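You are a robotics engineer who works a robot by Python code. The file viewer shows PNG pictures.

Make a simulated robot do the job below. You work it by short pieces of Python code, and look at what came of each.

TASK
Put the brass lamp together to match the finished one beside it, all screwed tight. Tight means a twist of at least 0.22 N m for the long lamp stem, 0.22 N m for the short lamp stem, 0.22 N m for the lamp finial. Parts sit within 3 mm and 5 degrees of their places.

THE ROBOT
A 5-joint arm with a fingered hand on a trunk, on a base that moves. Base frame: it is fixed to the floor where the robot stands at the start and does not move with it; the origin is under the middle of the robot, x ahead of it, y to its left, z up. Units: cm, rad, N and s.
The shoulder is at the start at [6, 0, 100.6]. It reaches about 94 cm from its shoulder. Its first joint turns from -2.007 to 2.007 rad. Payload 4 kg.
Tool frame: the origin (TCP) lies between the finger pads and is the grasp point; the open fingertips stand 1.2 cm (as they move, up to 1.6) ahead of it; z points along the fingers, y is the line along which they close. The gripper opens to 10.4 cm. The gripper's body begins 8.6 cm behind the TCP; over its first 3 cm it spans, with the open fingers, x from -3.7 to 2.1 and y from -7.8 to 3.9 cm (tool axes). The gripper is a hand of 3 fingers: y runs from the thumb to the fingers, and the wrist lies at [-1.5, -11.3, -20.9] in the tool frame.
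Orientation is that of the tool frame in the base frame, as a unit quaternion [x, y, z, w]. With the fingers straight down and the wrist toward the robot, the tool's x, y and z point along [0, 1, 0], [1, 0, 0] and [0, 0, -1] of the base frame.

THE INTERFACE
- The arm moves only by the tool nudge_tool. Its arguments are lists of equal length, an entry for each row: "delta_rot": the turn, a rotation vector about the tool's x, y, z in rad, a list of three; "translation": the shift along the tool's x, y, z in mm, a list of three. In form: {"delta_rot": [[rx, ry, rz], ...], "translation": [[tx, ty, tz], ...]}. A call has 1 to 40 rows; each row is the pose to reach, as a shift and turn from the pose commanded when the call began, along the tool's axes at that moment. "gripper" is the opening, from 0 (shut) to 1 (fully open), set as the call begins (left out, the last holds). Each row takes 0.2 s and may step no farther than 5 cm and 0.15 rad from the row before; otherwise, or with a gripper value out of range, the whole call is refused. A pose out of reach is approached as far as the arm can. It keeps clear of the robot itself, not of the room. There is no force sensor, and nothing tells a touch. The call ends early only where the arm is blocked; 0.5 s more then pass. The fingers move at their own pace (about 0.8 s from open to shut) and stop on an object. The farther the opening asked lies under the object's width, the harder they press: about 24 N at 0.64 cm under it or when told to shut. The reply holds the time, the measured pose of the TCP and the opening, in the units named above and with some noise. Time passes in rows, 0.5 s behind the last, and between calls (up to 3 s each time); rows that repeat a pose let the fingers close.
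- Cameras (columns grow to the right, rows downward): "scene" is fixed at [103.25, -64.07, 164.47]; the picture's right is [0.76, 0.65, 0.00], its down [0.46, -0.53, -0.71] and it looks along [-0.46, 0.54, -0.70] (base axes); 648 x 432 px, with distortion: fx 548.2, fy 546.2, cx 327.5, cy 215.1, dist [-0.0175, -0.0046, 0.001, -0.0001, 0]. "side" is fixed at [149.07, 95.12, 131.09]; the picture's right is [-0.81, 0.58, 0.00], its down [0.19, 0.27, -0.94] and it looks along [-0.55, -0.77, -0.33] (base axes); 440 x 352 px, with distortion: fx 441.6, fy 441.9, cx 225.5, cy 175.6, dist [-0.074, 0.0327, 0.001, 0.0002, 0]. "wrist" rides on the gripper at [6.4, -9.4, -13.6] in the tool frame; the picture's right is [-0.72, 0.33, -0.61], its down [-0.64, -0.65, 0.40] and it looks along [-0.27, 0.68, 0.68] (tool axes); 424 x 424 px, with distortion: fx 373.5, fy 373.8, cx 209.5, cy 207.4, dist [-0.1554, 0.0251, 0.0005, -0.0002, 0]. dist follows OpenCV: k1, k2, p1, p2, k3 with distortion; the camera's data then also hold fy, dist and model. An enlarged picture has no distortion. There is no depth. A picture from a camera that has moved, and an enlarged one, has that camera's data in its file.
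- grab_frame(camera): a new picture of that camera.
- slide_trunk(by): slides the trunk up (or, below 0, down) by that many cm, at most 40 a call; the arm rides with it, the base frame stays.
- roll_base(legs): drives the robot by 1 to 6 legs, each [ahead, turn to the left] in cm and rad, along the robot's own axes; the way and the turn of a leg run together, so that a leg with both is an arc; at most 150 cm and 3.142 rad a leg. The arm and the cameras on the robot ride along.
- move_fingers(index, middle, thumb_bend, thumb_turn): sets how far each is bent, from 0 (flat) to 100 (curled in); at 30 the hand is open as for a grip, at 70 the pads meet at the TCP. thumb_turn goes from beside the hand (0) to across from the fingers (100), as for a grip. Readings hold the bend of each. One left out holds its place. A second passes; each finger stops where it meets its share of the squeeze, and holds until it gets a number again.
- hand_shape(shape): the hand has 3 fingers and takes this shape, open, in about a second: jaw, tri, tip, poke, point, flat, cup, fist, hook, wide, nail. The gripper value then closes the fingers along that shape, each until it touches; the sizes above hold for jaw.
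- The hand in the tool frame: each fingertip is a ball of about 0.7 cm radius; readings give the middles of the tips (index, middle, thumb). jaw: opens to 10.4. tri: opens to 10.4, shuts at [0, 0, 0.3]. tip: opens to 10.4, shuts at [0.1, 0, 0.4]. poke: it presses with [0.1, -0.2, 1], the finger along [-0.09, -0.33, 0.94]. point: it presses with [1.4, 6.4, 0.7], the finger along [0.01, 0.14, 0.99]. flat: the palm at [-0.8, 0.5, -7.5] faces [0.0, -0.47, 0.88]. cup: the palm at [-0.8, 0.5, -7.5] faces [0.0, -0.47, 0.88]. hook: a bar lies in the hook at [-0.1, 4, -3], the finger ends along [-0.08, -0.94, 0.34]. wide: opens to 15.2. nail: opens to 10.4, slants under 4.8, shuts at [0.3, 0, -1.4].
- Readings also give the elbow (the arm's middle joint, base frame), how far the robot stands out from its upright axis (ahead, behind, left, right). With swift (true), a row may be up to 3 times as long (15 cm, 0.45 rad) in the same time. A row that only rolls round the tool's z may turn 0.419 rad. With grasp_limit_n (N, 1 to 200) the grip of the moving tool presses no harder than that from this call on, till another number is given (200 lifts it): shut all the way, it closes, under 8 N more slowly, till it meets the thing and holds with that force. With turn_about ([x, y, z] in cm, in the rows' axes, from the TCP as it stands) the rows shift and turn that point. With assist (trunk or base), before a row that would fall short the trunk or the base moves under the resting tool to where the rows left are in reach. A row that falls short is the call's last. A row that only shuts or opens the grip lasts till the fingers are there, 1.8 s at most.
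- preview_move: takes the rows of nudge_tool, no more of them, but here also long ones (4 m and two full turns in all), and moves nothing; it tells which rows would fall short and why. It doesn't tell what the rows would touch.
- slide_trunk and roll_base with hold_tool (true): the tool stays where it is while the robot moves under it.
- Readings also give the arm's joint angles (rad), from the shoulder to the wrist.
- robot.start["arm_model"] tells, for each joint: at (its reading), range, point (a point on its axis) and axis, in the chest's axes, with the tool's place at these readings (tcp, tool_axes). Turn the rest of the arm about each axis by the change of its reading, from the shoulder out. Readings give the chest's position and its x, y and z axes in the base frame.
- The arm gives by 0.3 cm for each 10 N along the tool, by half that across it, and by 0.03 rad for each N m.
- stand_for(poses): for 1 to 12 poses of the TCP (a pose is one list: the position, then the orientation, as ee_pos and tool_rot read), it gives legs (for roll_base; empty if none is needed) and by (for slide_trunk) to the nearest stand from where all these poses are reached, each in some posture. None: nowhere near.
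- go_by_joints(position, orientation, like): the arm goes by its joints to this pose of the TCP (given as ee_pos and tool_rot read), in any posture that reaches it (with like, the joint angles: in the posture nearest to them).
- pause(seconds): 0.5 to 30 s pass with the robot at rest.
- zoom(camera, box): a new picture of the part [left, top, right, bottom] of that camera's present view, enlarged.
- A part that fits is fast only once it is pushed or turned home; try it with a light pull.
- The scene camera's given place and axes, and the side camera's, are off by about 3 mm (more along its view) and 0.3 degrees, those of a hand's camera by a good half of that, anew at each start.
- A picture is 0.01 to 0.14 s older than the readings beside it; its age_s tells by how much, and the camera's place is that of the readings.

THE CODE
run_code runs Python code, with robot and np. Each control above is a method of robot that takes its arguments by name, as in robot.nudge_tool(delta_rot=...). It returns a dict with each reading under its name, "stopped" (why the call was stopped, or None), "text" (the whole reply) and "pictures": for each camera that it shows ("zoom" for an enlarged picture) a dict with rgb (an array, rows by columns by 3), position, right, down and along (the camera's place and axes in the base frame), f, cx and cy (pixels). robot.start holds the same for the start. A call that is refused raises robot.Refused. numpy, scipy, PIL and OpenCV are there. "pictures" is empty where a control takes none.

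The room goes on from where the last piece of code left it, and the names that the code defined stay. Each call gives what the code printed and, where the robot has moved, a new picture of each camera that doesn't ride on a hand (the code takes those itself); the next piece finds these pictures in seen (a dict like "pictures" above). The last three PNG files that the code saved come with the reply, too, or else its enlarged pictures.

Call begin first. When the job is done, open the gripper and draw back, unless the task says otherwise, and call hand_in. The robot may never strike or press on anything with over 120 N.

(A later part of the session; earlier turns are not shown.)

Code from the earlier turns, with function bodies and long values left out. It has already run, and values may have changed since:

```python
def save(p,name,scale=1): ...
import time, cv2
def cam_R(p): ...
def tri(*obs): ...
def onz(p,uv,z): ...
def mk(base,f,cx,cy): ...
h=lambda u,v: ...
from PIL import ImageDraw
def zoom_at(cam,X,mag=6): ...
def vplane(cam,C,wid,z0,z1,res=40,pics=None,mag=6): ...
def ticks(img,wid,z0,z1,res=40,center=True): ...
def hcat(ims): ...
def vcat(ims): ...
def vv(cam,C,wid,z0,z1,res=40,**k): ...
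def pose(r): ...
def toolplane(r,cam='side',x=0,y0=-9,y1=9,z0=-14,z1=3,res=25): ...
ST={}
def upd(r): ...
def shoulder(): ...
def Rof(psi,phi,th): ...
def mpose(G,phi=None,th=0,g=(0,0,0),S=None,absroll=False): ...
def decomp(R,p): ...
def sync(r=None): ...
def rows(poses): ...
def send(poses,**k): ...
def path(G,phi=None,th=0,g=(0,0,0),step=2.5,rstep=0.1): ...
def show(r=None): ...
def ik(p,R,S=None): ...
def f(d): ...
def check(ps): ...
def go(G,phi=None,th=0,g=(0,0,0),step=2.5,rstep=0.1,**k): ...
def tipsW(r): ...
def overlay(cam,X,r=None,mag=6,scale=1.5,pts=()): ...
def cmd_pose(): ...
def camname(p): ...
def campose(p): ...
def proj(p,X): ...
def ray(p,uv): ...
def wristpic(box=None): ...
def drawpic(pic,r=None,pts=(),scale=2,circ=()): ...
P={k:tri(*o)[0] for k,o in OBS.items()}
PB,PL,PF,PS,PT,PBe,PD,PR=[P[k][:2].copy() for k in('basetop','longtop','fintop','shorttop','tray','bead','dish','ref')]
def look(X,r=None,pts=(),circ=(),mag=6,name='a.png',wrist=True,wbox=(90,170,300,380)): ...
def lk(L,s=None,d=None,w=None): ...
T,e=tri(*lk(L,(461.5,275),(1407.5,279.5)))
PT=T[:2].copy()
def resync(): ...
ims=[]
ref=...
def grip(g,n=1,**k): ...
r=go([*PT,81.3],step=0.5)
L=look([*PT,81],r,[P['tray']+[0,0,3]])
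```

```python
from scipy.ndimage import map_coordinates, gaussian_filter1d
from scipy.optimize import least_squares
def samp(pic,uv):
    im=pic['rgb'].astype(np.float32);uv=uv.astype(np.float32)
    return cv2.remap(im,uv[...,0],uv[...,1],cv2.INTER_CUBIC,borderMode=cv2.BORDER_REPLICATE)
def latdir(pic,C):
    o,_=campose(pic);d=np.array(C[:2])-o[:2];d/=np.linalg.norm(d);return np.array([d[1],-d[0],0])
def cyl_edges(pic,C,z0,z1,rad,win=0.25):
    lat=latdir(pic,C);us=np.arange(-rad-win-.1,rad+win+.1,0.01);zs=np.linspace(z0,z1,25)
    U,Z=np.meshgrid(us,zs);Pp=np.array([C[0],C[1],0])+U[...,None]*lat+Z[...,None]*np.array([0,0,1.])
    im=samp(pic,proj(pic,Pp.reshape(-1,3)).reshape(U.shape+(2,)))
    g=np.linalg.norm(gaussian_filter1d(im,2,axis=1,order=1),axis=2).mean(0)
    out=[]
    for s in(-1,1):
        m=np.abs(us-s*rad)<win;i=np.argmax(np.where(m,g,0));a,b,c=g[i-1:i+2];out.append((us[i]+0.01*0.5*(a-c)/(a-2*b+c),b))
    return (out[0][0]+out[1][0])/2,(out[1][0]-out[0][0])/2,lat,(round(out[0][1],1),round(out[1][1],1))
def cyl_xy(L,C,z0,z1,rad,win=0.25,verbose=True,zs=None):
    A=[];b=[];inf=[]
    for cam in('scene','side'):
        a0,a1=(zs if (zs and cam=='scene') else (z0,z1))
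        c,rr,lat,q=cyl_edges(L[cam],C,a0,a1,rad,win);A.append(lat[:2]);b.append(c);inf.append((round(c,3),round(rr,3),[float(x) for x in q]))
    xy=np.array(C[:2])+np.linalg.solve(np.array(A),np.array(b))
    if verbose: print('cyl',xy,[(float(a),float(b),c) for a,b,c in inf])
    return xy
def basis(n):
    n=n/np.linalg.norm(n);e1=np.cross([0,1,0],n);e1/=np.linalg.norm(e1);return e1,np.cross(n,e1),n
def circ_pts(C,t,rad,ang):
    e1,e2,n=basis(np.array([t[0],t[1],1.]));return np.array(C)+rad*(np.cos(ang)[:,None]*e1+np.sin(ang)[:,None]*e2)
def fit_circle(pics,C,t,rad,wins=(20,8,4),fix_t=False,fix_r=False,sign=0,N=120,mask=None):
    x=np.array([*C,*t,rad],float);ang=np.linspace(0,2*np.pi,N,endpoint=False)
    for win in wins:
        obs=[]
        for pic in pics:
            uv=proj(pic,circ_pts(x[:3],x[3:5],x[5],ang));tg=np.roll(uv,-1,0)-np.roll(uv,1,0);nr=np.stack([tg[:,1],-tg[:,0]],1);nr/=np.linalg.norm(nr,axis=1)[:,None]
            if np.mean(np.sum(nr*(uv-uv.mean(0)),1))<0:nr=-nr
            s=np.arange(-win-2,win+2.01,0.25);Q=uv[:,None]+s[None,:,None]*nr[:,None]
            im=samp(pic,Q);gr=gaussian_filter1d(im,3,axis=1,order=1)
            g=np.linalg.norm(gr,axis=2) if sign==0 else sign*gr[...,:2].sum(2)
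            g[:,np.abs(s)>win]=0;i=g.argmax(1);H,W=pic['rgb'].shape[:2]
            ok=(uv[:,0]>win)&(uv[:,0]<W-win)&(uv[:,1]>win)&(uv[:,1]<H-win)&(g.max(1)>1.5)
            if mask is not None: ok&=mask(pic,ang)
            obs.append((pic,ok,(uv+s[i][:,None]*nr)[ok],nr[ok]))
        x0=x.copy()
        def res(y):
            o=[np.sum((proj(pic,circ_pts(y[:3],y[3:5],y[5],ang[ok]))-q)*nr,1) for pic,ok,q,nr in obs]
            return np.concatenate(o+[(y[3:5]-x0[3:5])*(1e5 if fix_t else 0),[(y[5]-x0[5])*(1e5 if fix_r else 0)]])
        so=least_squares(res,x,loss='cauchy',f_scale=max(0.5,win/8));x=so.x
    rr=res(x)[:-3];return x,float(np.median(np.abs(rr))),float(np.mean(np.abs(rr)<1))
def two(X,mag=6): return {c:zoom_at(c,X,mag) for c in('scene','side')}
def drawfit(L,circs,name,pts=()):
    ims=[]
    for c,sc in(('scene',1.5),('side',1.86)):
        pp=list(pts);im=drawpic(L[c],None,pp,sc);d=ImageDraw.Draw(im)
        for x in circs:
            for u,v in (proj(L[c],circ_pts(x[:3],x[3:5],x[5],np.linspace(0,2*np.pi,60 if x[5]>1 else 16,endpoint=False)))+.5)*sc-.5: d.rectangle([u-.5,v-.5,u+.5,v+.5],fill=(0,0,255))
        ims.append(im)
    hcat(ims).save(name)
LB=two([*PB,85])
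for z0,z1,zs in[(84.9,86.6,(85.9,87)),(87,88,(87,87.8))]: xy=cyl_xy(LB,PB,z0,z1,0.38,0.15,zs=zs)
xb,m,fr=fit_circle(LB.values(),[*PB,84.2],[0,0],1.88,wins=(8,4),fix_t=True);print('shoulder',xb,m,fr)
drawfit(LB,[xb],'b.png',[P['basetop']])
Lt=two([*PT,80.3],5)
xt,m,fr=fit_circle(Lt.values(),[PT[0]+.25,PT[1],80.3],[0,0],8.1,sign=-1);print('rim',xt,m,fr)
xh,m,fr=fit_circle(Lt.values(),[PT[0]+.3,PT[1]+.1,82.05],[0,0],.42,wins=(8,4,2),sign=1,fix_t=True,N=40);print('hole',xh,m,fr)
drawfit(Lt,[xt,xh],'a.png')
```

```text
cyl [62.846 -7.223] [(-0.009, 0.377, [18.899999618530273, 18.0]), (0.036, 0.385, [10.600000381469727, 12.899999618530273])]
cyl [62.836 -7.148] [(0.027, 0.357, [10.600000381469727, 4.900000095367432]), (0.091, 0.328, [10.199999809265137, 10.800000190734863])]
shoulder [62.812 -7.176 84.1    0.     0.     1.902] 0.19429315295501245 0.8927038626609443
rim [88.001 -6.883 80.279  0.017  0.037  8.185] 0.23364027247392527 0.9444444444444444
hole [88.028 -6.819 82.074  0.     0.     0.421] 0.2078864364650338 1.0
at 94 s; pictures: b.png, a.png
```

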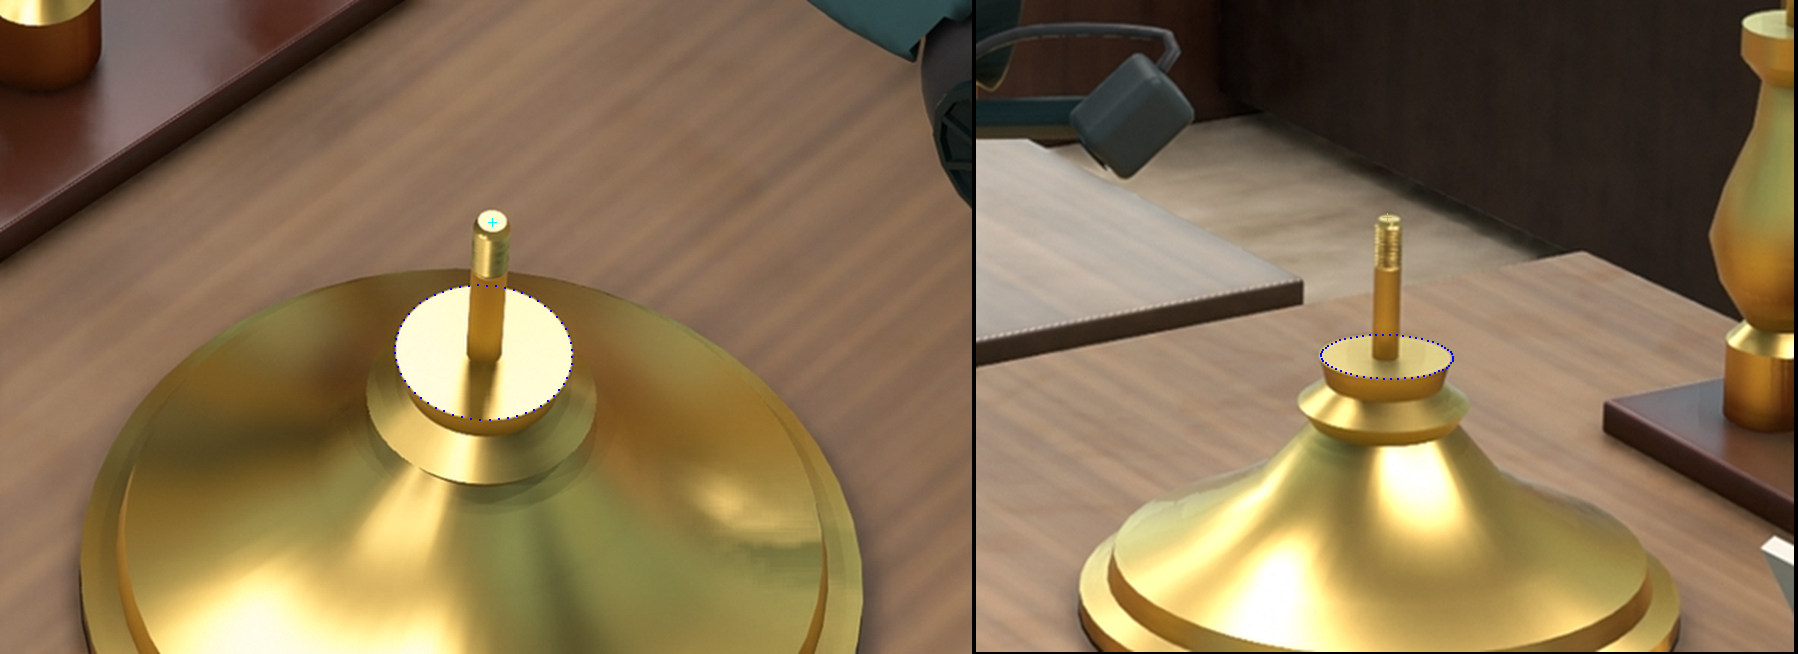

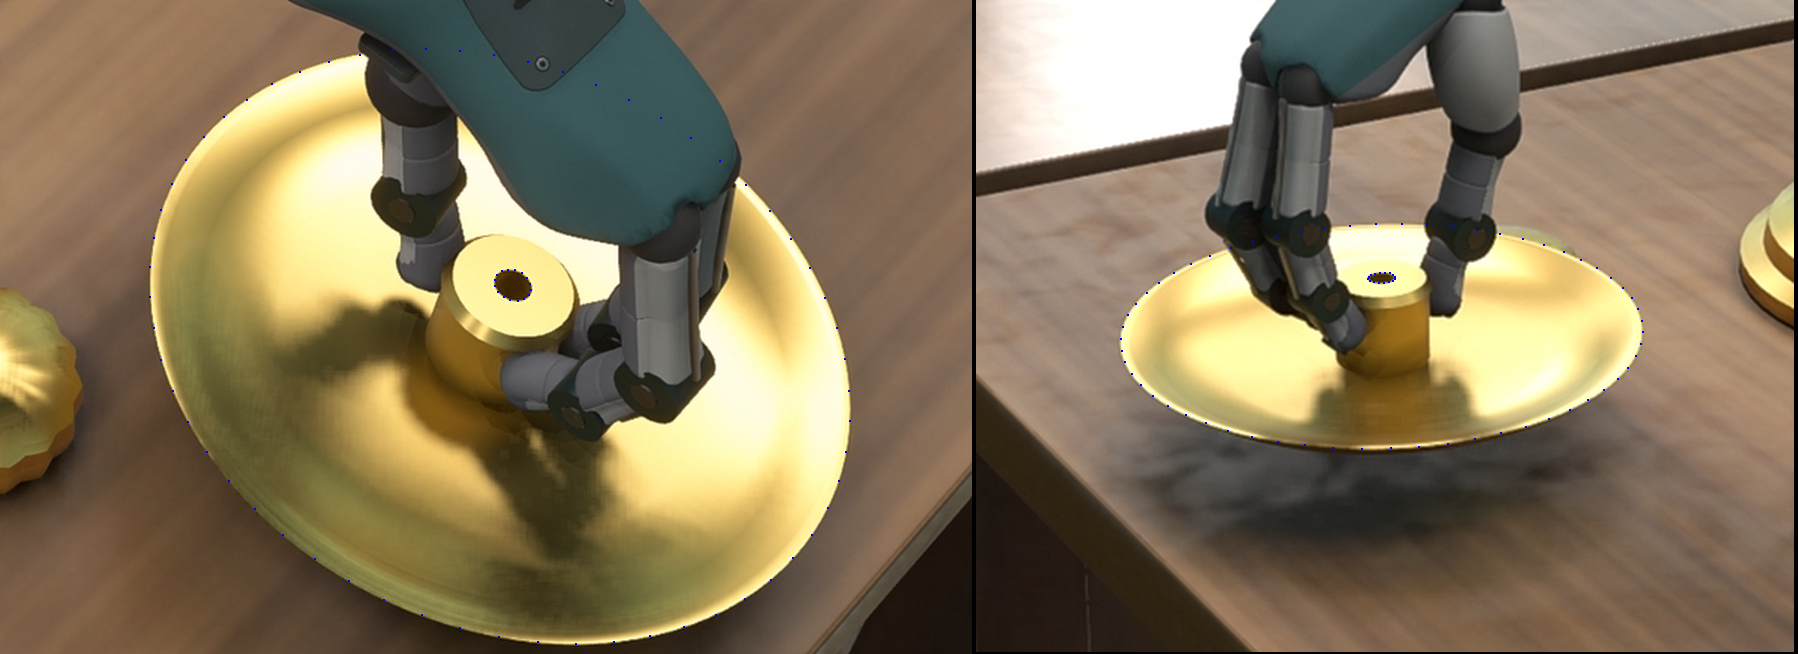

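```python
LB0=two([*PB,79],5)
for z,rad in[(76.65,8.85),(77.5,7.95)]:
    x,m,fr=fit_circle(LB0.values(),[62.83,-7.19,z],[0,0],rad,wins=(8,4,3),fix_t=True);print(x,m,fr)
    if z<77: xo=x
drawfit(LB0,[xo,x],'b.png')
HELD={}
def set_held(Cref,t):
    n=np.array([t[0],t[1],1.]);n/=np.linalg.norm(n)
    HELD['g']=ST['R'].T@(np.array(Cref)-ST['p']);HELD['n']=ST['R'].T@n
def level(G,n=None,g=None,tgt=(0,0)):
    n=HELD['n'] if n is None else n;g=HELD['g'] if g is None else g
    _,ph,th,_=decomp(ST['R'],ST['p'])
    so=least_squares(lambda y:(mpose(G,y[0],y[1],g)[1]@n)[:2]-np.array(tgt),[ph,th]);return so.x
def carry(G,step=2.0,tgt=(0,0),**k):
    ph,th=level(G,tgt=tgt);return go(G,ph,th,HELD['g'],step=step,**k)
# reference point = bottom of the tray's hole
nT=np.array([xt[3],xt[4],1]);set_held(xh[:3]-2.98*nT,xt[3:5]);print(HELD)
STUD=np.array([62.825,-7.19])
G=ST['p']+ST['R']@HELD['g']
carry([G[0],G[1],91]);r=carry([*STUD,91]);r=carry([*STUD,89.0],step=0.7);show()
def meas_tray():
    G=ST['p']+ST['R']@HELD['g'];n=ST['R']@HELD['n'];Lt=two(G+1.2*n,5)
    xt,m,fr=fit_circle(Lt.values(),G+1.2*n,n[:2],8.185,sign=-1,wins=(12,6,3));print('rim',xt,round(m,2),round(fr,2))
    n=np.array([xt[3],xt[4],1])
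    xh,m,fr=fit_circle(Lt.values(),xt[:3]+1.8*n,xt[3:5],.42,wins=(6,3,2),sign=1,fix_t=True,N=40);print('hole',xh,round(m,2),round(fr,2))
    drawfit(Lt,[xt,xh],'a.png');print('bottom',xt[:3]-1.2*n,xh[:3]-2.98*n,'cmd',G)
    return xt,xh,xh[:3]-2.98*n
xt,xh,bot=meas_tray()
```

```text
[62.791 -7.162 76.918  0.     0.     8.777] 0.2842581304705407 0.7377777777777778
[62.821 -7.194 77.238  0.     0.     7.95 ] 0.48120951313220944 0.7068965517241379
{'g': array([0.135, 0.198, 2.206]), 'n': array([ 0.039,  0.012, -0.999])}
t 99.5 ee [62.49 -7.47 91.25] err [-0.066 -0.117  0.053] roterr [-0.    -0.     0.001] toolz [ 0.021  0.035 -0.999] open 2.03 tips [[0.85, 1.77, 0.42], [-0.95, 1.66, 0.43], [0.02, -1.78, 0.27]] q [0.178, 0.209, 0.0, 2.101, 0.0, 0.173, 0.063] chest [5.88, 0.06, 100.59]
rim [62.799 -7.193 90.074 -0.012 -0.003  8.193] 0.23 0.95
hole [62.772 -7.196 91.866 -0.012 -0.003  0.423] 0.19 1.0
bottom [62.814 -7.189 88.874] [62.809 -7.188 88.886] cmd [62.825 -7.19  89.   ]
at 100 s; pictures: scene, side, b.png, a.png
```

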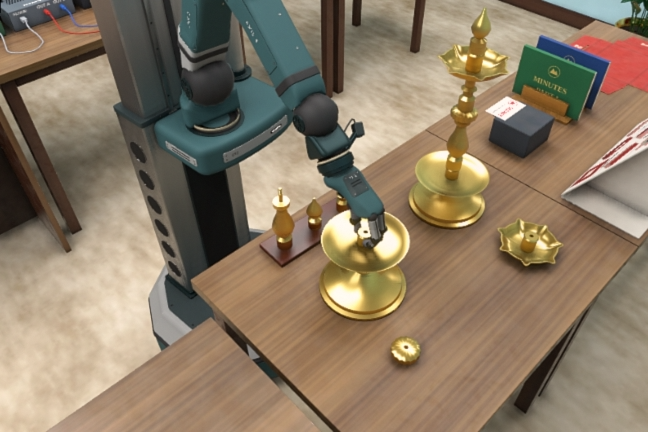

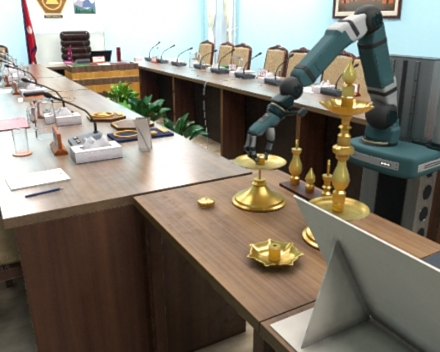

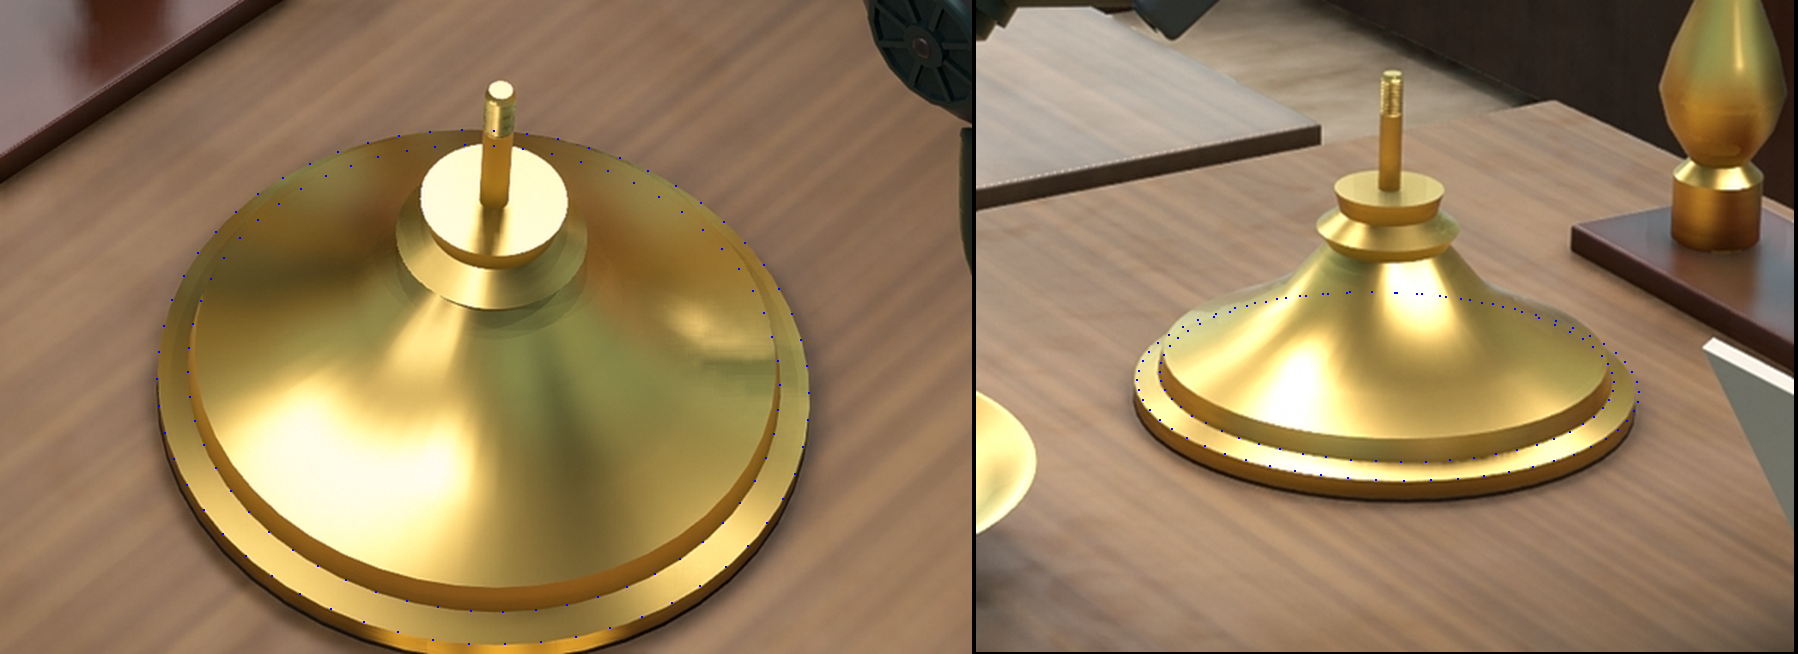

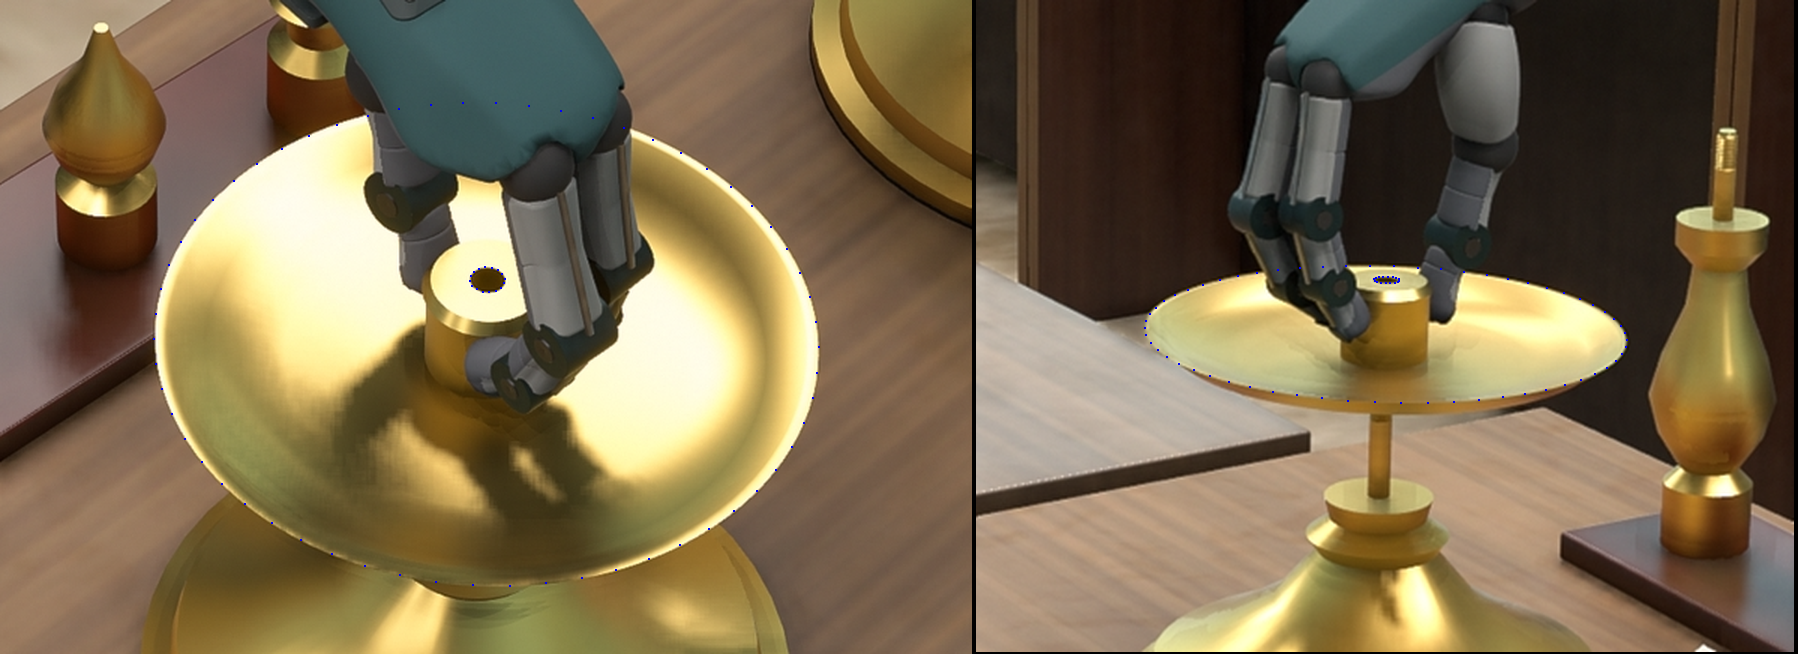

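```python
set_held(bot,xt[3:5]);STUD=np.array([62.82,-7.185])
for z in [88.5,88.0,87.5]:
    r=carry([*STUD,z],step=0.15);show();xt,xh,bot=meas_tray()
    if bot[2]-z>0.2: break
```

```text
t 100.6 ee [62.77 -7.35 90.71] err [ 0.173 -0.005 -0.104] roterr [-0.003 -0.002  0.002] toolz [ 0.01   0.029 -1.   ] open 2.03 tips [[0.85, 1.77, 0.42], [-0.95, 1.66, 0.43], [0.02, -1.78, 0.27]] q [0.176, 0.222, 0.0, 2.094, 0.0, 0.173, 0.052] chest [5.9, 0.06, 100.59]
rim [62.936 -7.157 89.696 -0.005  0.001  8.194] 0.25 0.93
hole [62.928 -7.158 91.487 -0.005  0.001  0.424] 0.02 1.0
bottom [62.942 -7.158 88.496] [62.943 -7.162 88.507] cmd [62.82  -7.185 88.5  ]
t 101.6 ee [62.61 -7.37 90.46] err [ 0.013 -0.025  0.146] roterr [-0.002 -0.006  0.002] toolz [ 0.015  0.03  -0.999] open 2.09 tips [[0.81, 1.88, 0.43], [-1.04, 1.62, 0.34], [0.05, -1.78, 0.28]] q [0.176, 0.225, 0.0, 2.1, 0.0, 0.161, 0.054] chest [5.88, 0.06, 100.6]
rim [62.983 -7.112 89.491  0.001  0.001  8.196] 0.24 0.92
hole [62.978 -7.111 91.279  0.001  0.001  0.423] 0.02 1.0
bottom [62.983 -7.114 88.291] [62.977 -7.115 88.299] cmd [62.82  -7.185 88.   ]
at 102 s; pictures: scene, side, a.png
```

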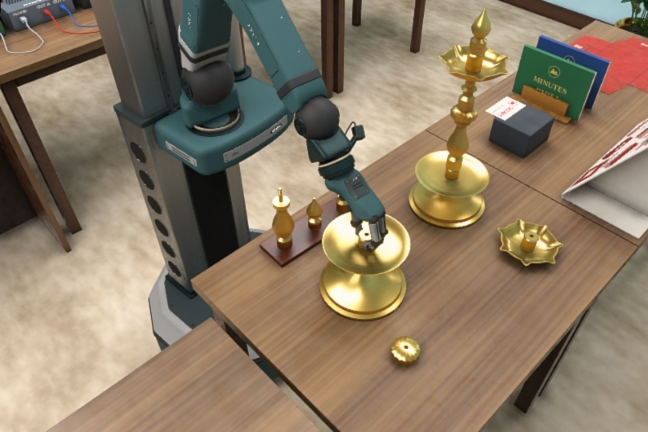

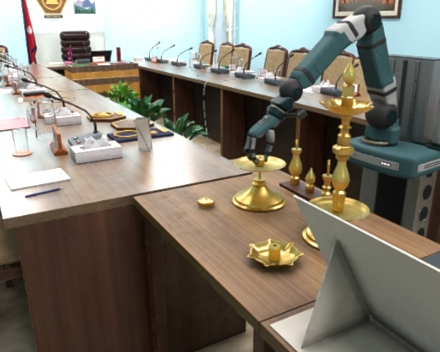

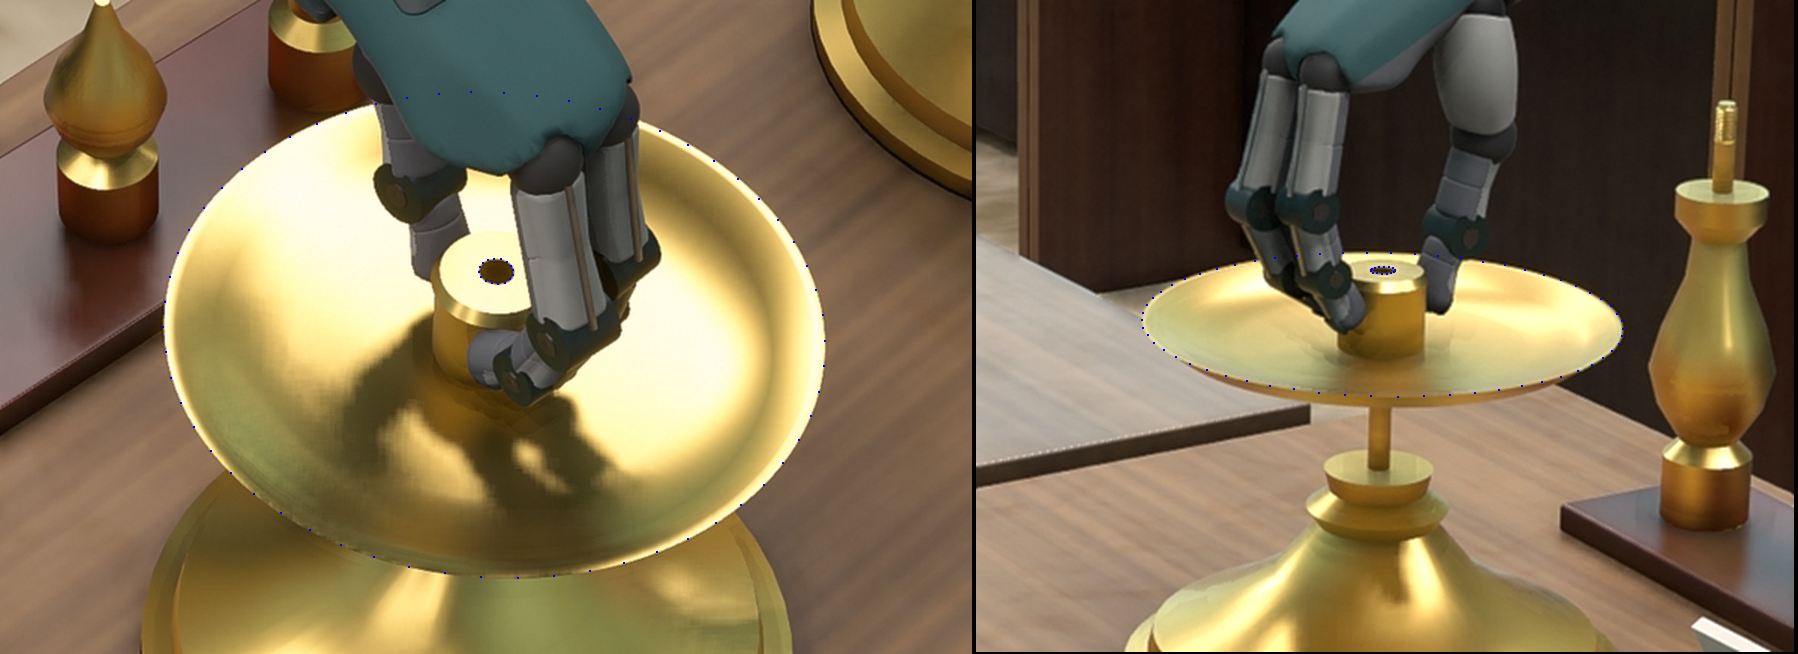

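```python
def meas_tray(v=False):
    G=ST['p']+ST['R']@HELD['g'];n=ST['R']@HELD['n'];Lt=two(G+1.2*n,5)
    xt,m,fr=fit_circle(Lt.values(),G+1.2*n,n[:2],8.185,sign=-1,wins=(14,6,3))
    n=np.array([xt[3],xt[4],1]);bot=xt[:3]-1.2*n
    drawfit(Lt,[xt],'a.png');print('bottom',bot,'off',bot[:2]-STUD,'tilt',xt[3:5],'cmd',G,round(fr,2))
    return xt,bot
off=np.array([-0.12,-0.05])
r=carry([*(STUD+off),88.45],step=0.15);xt,bot=meas_tray()
for i in range(5):
    e=bot[:2]-STUD
    if np.linalg.norm(e)<0.04:break
    off-=0.7*e;r=carry([*(STUD+off),88.45],step=0.15);xt,bot=meas_tray()
for z in [88.3,88.15,88.0,87.8,87.6]:
    off-=0.6*(bot[:2]-STUD)
    r=carry([*(STUD+off),z],step=0.15);xt,bot=meas_tray()
    if bot[2]-z>0.3: break
```

```text
bottom [62.704 -7.181 88.595] off [-0.116  0.004] tilt [ 0.018 -0.011] cmd [62.7   -7.235 88.45 ] 0.92
bottom [62.744 -7.254 88.572] off [-0.076 -0.069] tilt [ 0.016 -0.006] cmd [62.782 -7.238 88.45 ] 0.92
bottom [62.853 -7.189 88.478] off [ 0.033 -0.004] tilt [ 0.016 -0.009] cmd [62.835 -7.189 88.45 ] 0.91
bottom [62.87  -7.204 88.41 ] off [ 0.05  -0.019] tilt [ 0.016 -0.006] cmd [62.815 -7.187 88.3  ] 0.93
bottom [62.812 -7.277 88.23 ] off [-0.008 -0.092] tilt [ 0.017 -0.007] cmd [62.785 -7.176 88.15 ] 0.91
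bottom [62.784 -7.208 88.108] off [-0.036 -0.023] tilt [ 0.016 -0.008] cmd [62.79 -7.12 88.  ] 0.93
bottom [62.821 -7.145 87.896] off [0.001 0.04 ] tilt [ 0.016 -0.003] cmd [62.812 -7.107 87.8  ] 0.92
bottom [62.764 -7.169 87.674] off [-0.056  0.016] tilt [0.013 0.002] cmd [62.811 -7.131 87.6  ] 0.92
at 107 s; pictures: scene, side, a.png
```

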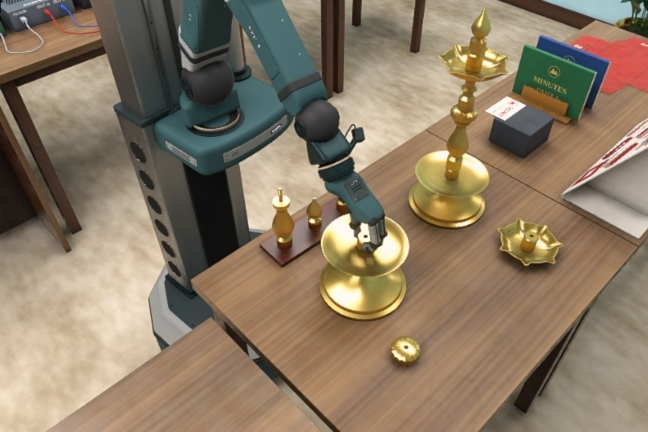

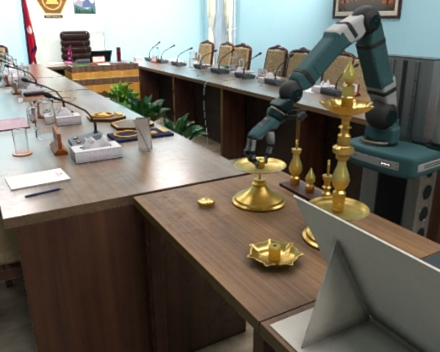

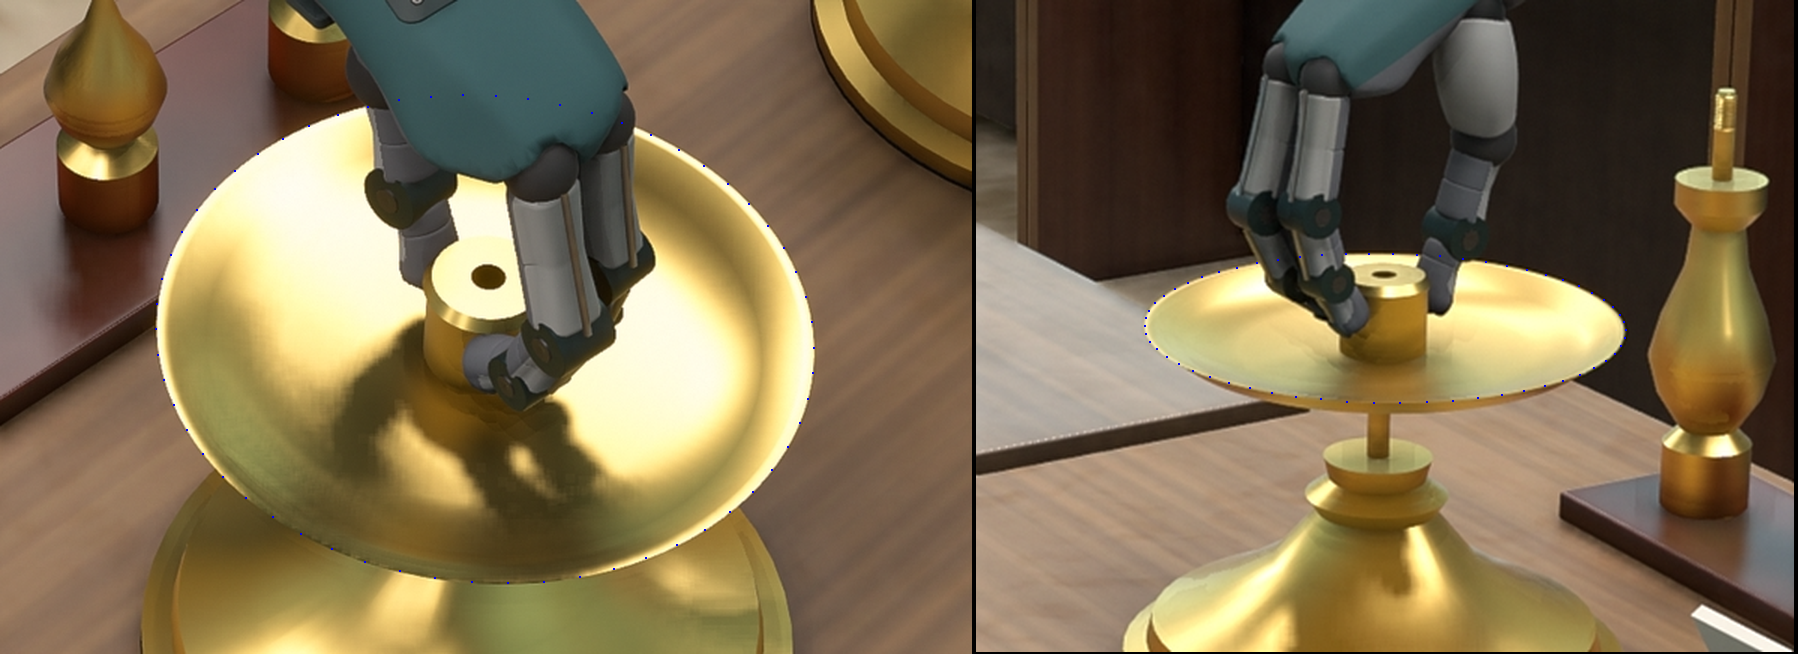

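```python
off=np.array([0.0,0.02])
for z in [87.1,86.5,85.9,85.2,84.6,84.2,84.0]:
    r=carry([*(STUD+off),z],step=0.2,tgt=(-0.01,0));xt,bot=meas_tray()
    if bot[2]-z>0.35: break
show()
```

```text
bottom [62.871 -7.151 87.248] off [0.051 0.034] tilt [ 0.005 -0.006] cmd [62.82  -7.165 87.1  ] 0.93
bottom [62.784 -7.15  86.553] off [-0.036  0.035] tilt [0.007 0.001] cmd [62.82  -7.165 86.5  ] 0.89
bottom [62.881 -7.157 86.022] off [0.061 0.028] tilt [ 0.005 -0.003] cmd [62.82  -7.165 85.9  ] 0.91
bottom [62.824 -7.155 85.207] off [0.004 0.03 ] tilt [ 0.007 -0.003] cmd [62.82  -7.165 85.2  ] 0.9
bottom [62.78  -7.146 84.687] off [-0.04   0.039] tilt [-0.005 -0.003] cmd [62.82  -7.165 84.6  ] 0.92
bottom [62.755 -7.152 84.217] off [-0.065  0.033] tilt [-0.     0.002] cmd [62.82  -7.165 84.2  ] 0.81
bottom [62.767 -7.142 84.114] off [-0.053  0.043] tilt [-0.     0.001] cmd [62.82  -7.165 84.   ] 0.84
t 112.8 ee [62.63 -7.4  86.44] err [ 0.056 -0.076  0.128] roterr [-0.002  0.001  0.002] toolz [ 0.018  0.029 -0.999] open 1.99 tips [[0.94, 1.8, 0.41], [-1.04, 1.62, 0.34], [-0.1, -1.77, 0.27]] q [0.178, 0.305, 0.0, 2.138, 0.0, 0.04, 0.056] chest [5.89, 0.05, 100.59]
at 113 s; pictures: scene, side, a.png
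```

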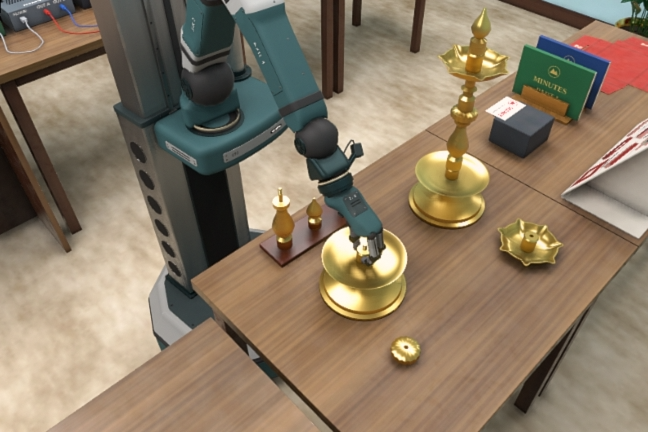

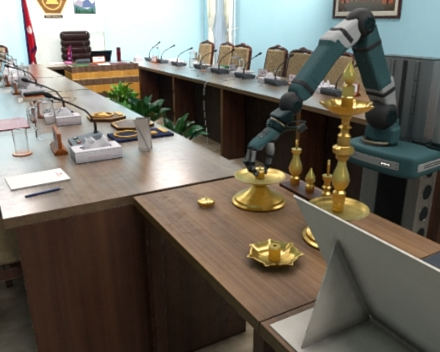

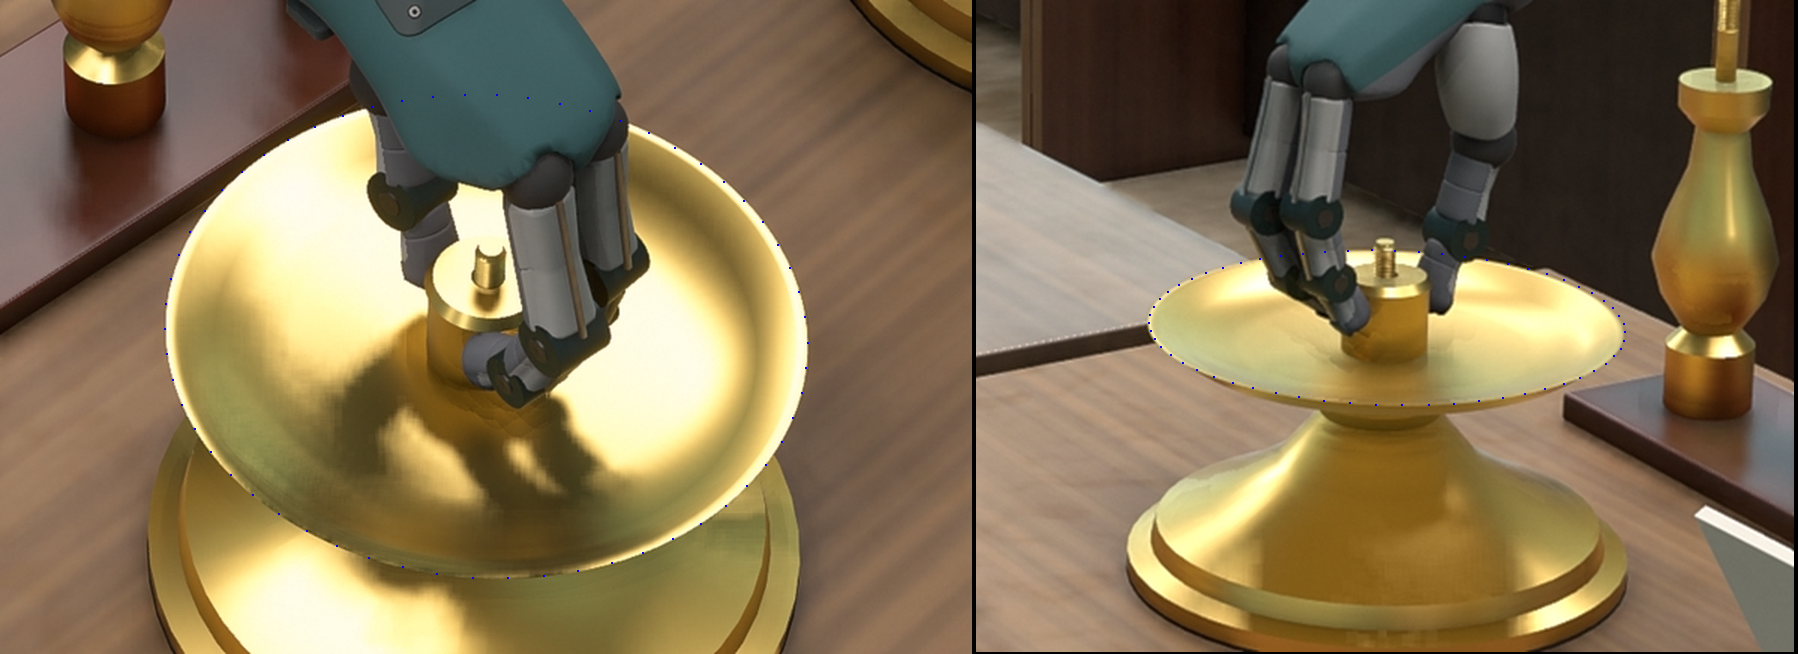

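```python
r=grip(0.45,4);show()
G=ST['p'].copy();_,ph,th,_=decomp(ST['R'],ST['p'])
go(G+[0,0,5],ph,th,step=0.8);go([G[0],G[1],100]);
r=upd(robot.roll_base(legs=[[-7,0]]));r=upd(robot.slide_trunk(by=10));resync();show()
LB=two([*STUD,87])
x,m,fr=fit_circle(LB.values(),[*STUD,87.1],[0,0],1.35,wins=(6,3),fix_t=True);print('hubtop',x,m,fr)
xr,m,fr=fit_circle(two([*STUD,85],5).values(),[*STUD,85.3],[0,0],8.19,wins=(8,4,3),sign=-1);print('rim',xr,m,fr)
drawfit(LB,[x,xr],'b.png',[[*STUD,88.3]])
LL=two([*PL,86])
xl,m,fr=fit_circle(LL.values(),[*PL,90.25],[0,0],1.7,wins=(8,4),fix_t=True);print('long shoulder',xl,m,fr)
cyl_xy(LL,xl[:2],77.6,79.4,1.68,zs=(78,79.5));cyl_xy(LL,xl[:2],83,83.6,2.35,zs=(82.8,83.5))
drawfit(LL,[xl],'a.png')
```

```text
t 114.5 ee [62.59 -7.33 86.57] err [ 0.016 -0.006  0.258] roterr [-0.    -0.002  0.003] toolz [ 0.021  0.032 -0.999] open 4.7 tips [[0.78, 3.07, 0.39], [-0.83, 3.12, 0.45], [0.03, -3.18, 0.4]] q [0.176, 0.304, 0.0, 2.14, 0.0, 0.038, 0.056] chest [5.86, 0.07, 100.59]
resync [ 55.513  -7.089 110.148] [ 0.087  0.039 -0.108] [-0.17   0.644  0.003  0.001]
t 121.4 ee [ 55.6   -7.05 110.04] err [ 0.087  0.039 -0.108] roterr [ 0.001  0.002 -0.002] toolz [-0.003  0.003 -1.   ] open 4.7 tips [[0.78, 3.07, 0.39], [-0.83, 3.12, 0.45], [0.03, -3.18, 0.4]] q [0.168, 0.086, 0.0, 1.965, 0.0, 0.445, 0.003] chest [-1.05, 0.03, 110.62]
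hubtop [62.768 -7.127 87.085  0.    -0.     1.4  ] 0.23999995021337414 0.8166666666666667
rim [62.759 -7.131 85.297  0.004 -0.     8.189] 0.24579978130339541 0.8416666666666667
long shoulder [ 43.924 -10.189  90.297   0.      0.      1.703] 0.2059161463004252 0.8702928870292888
cyl [ 44.005 -10.263] [(-0.001, 1.686, [19.700000762939453, 23.600000381469727]), (-0.11, 1.687, [11.399999618530273, 16.100000381469727])]
cyl [ 43.995 -10.258] [(-0.004, 2.377, [26.200000762939453, 14.199999809265137]), (-0.099, 2.37, [15.600000381469727, 3.5999999046325684])]
at 121 s; pictures: scene, side, b.png, a.png
```

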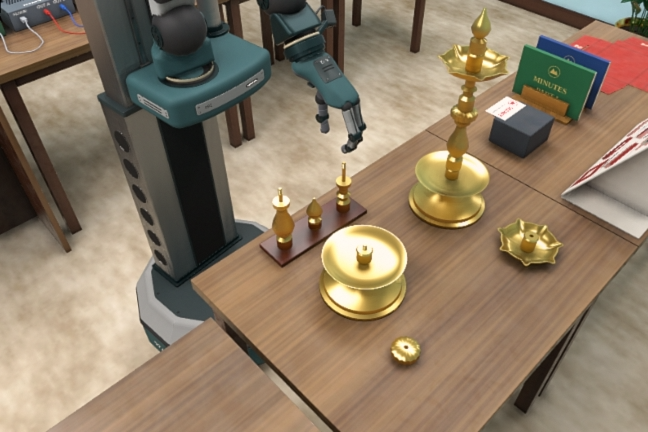

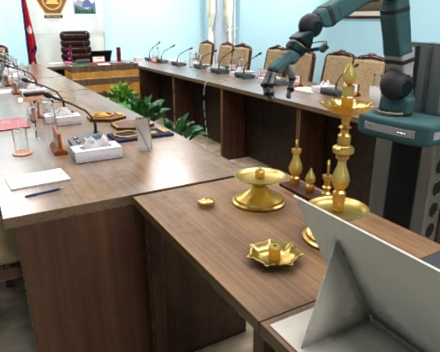

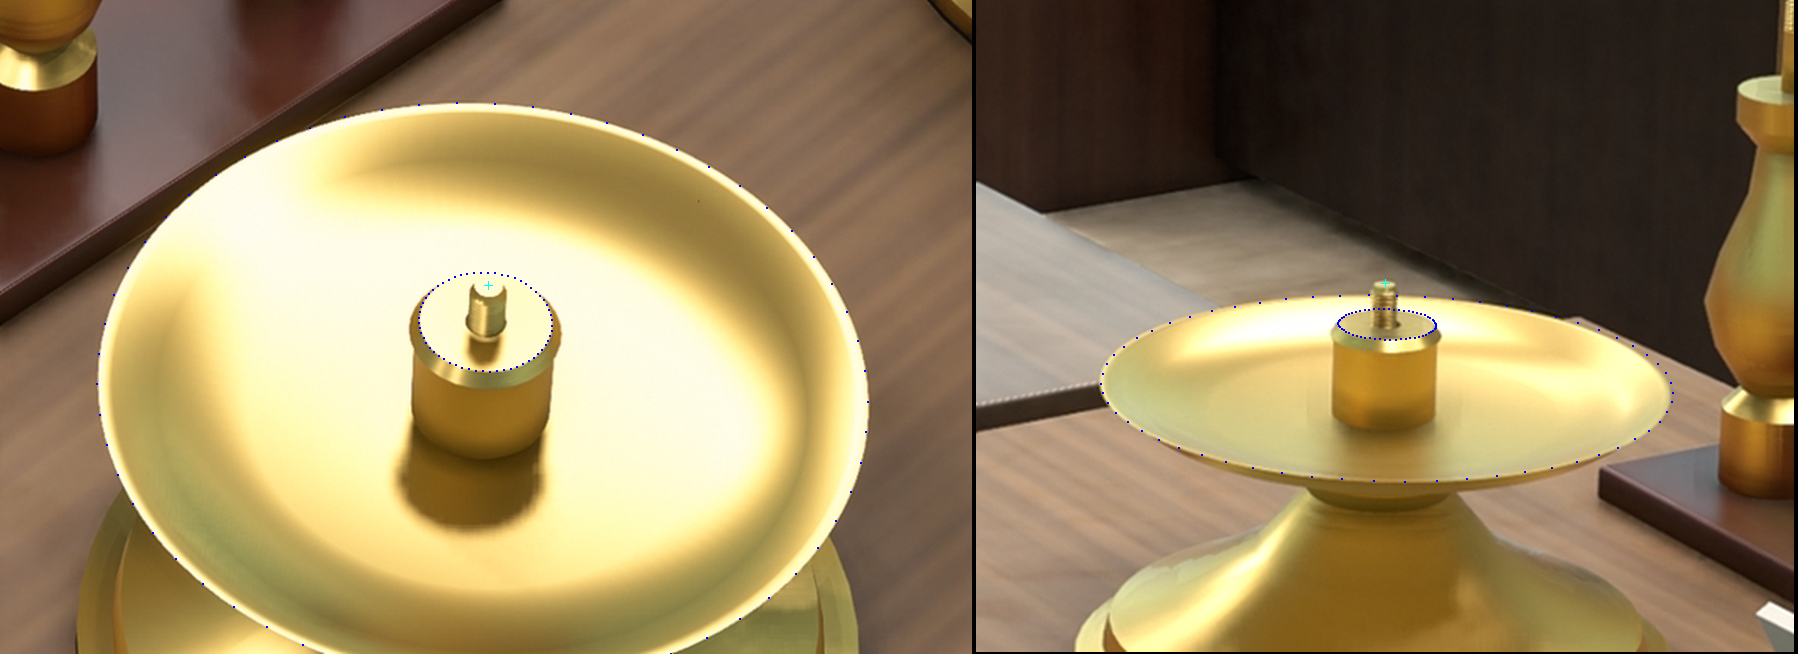

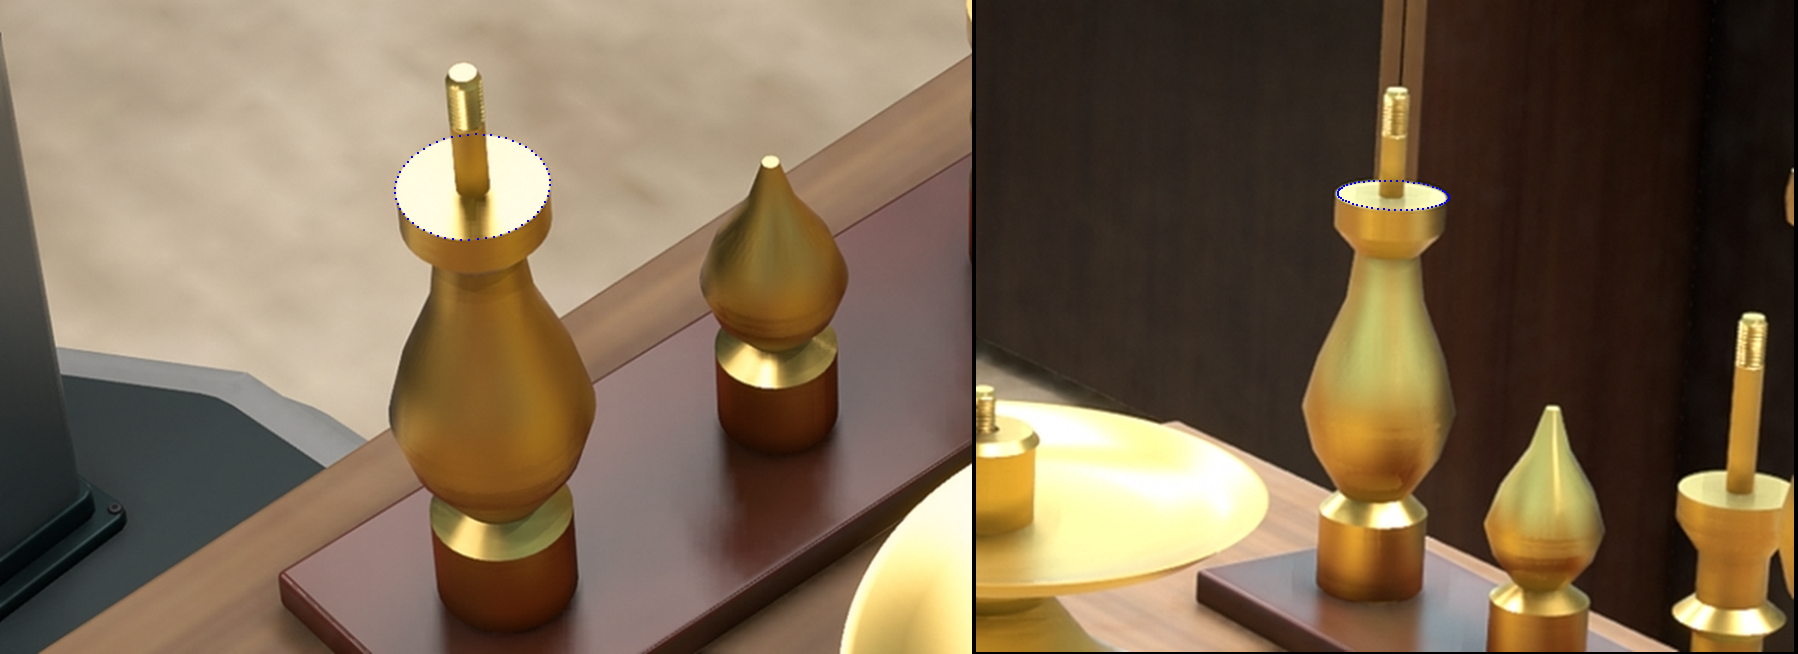

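```python
def circle_uv(pic,C,rad,wins=(6,3,2),sign=0,N=100):
    # single-camera circle fit with z fixed; returns image point of the centre
    x=np.array([C[0],C[1],rad],float);ang=np.linspace(0,2*np.pi,N,endpoint=False)
    pts=lambda y,a:circ_pts([y[0],y[1],C[2]],[0,0],y[2],a)
    for win in wins:
        uv=proj(pic,pts(x,ang));tg=np.roll(uv,-1,0)-np.roll(uv,1,0);nr=np.stack([tg[:,1],-tg[:,0]],1);nr/=np.linalg.norm(nr,axis=1)[:,None]
        if np.mean(np.sum(nr*(uv-uv.mean(0)),1))<0:nr=-nr
        s=np.arange(-win-2,win+2.01,0.25);gr=gaussian_filter1d(samp(pic,uv[:,None]+s[None,:,None]*nr[:,None]),3,axis=1,order=1)
        g=np.linalg.norm(gr,axis=2) if sign==0 else sign*gr[...,:2].sum(2)
        g[:,np.abs(s)>win]=0;ok=g.max(1)>1.5;q=(uv+s[g.argmax(1)][:,None]*nr)[ok]
        fn=lambda y:np.sum((proj(pic,pts(y,ang[ok]))-q)*nr[ok],1)
        x=least_squares(fn,x,loss='cauchy',f_scale=.5).x
    return proj(pic,[x[0],x[1],C[2]])[0],x[2],float(np.mean(np.abs(fn(x))<.7))
feats={'hub':([62.77,-7.13,87.09],1.4,0),'rim':([62.76,-7.13,85.3],8.19,-1),'longsh':([43.95,-10.2,90.3],1.7,0),'shortsh':([*PS,85.88],1.65,0),'bead':(P['bead'],.42,1),'dish':(P['dish'],.42,1),'dishtop':(P['dish'],1.4,0),'ref rim':([*PR,85.3],8.19,-1)}
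CO={}
for k,(C,rad,sg) in feats.items():
    L=two(C,5 if rad>5 else 6);o=[];inf=[]
    for c in L:
        uv,rr,fr=circle_uv(L[c],C,rad,sign=sg);o.append((L[c],uv));inf.append((round(float(rr),3),round(fr,2)))
    X,e=tri(*o);(o1,d1_),(o2,d2_)=ray(*o[0]),ray(*o[1]);nn=np.cross(d1_,d2_);nn/=np.linalg.norm(nn)
    print(k,X,'skew',round(float((o2-o1)@nn),3),inf);CO[k]=o
print(nn)
```

```text
hub [62.803 -7.162 87.11 ] skew -0.051 [(1.401, 0.86), (1.385, 0.88)]
rim [62.799 -7.17  85.314] skew -0.068 [(8.194, 1.0), (8.205, 0.86)]
longsh [ 43.967 -10.227  90.304] skew -0.073 [(1.703, 0.96), (1.733, 0.95)]
shortsh [46.249  6.604 85.795] skew -0.144 [(1.698, 0.99), (1.713, 0.9)]
bead [ 78.55  -14.589  78.354] skew -0.04 [(0.43, 1.0), (0.411, 1.0)]
dish [83.631 23.907 80.078] skew -0.112 [(0.43, 1.0), (0.422, 1.0)]
dishtop [83.632 23.906 80.079] skew -0.112 [(1.396, 0.94), (1.396, 0.96)]
ref rim [62.569 24.91  85.271] skew -0.198 [(8.188, 0.64), (8.187, 0.97)]
[-0.637  0.328  0.697]
at 121 s; pictures: 272_zoom.png, 273_zoom.png, 274_zoom.png
```

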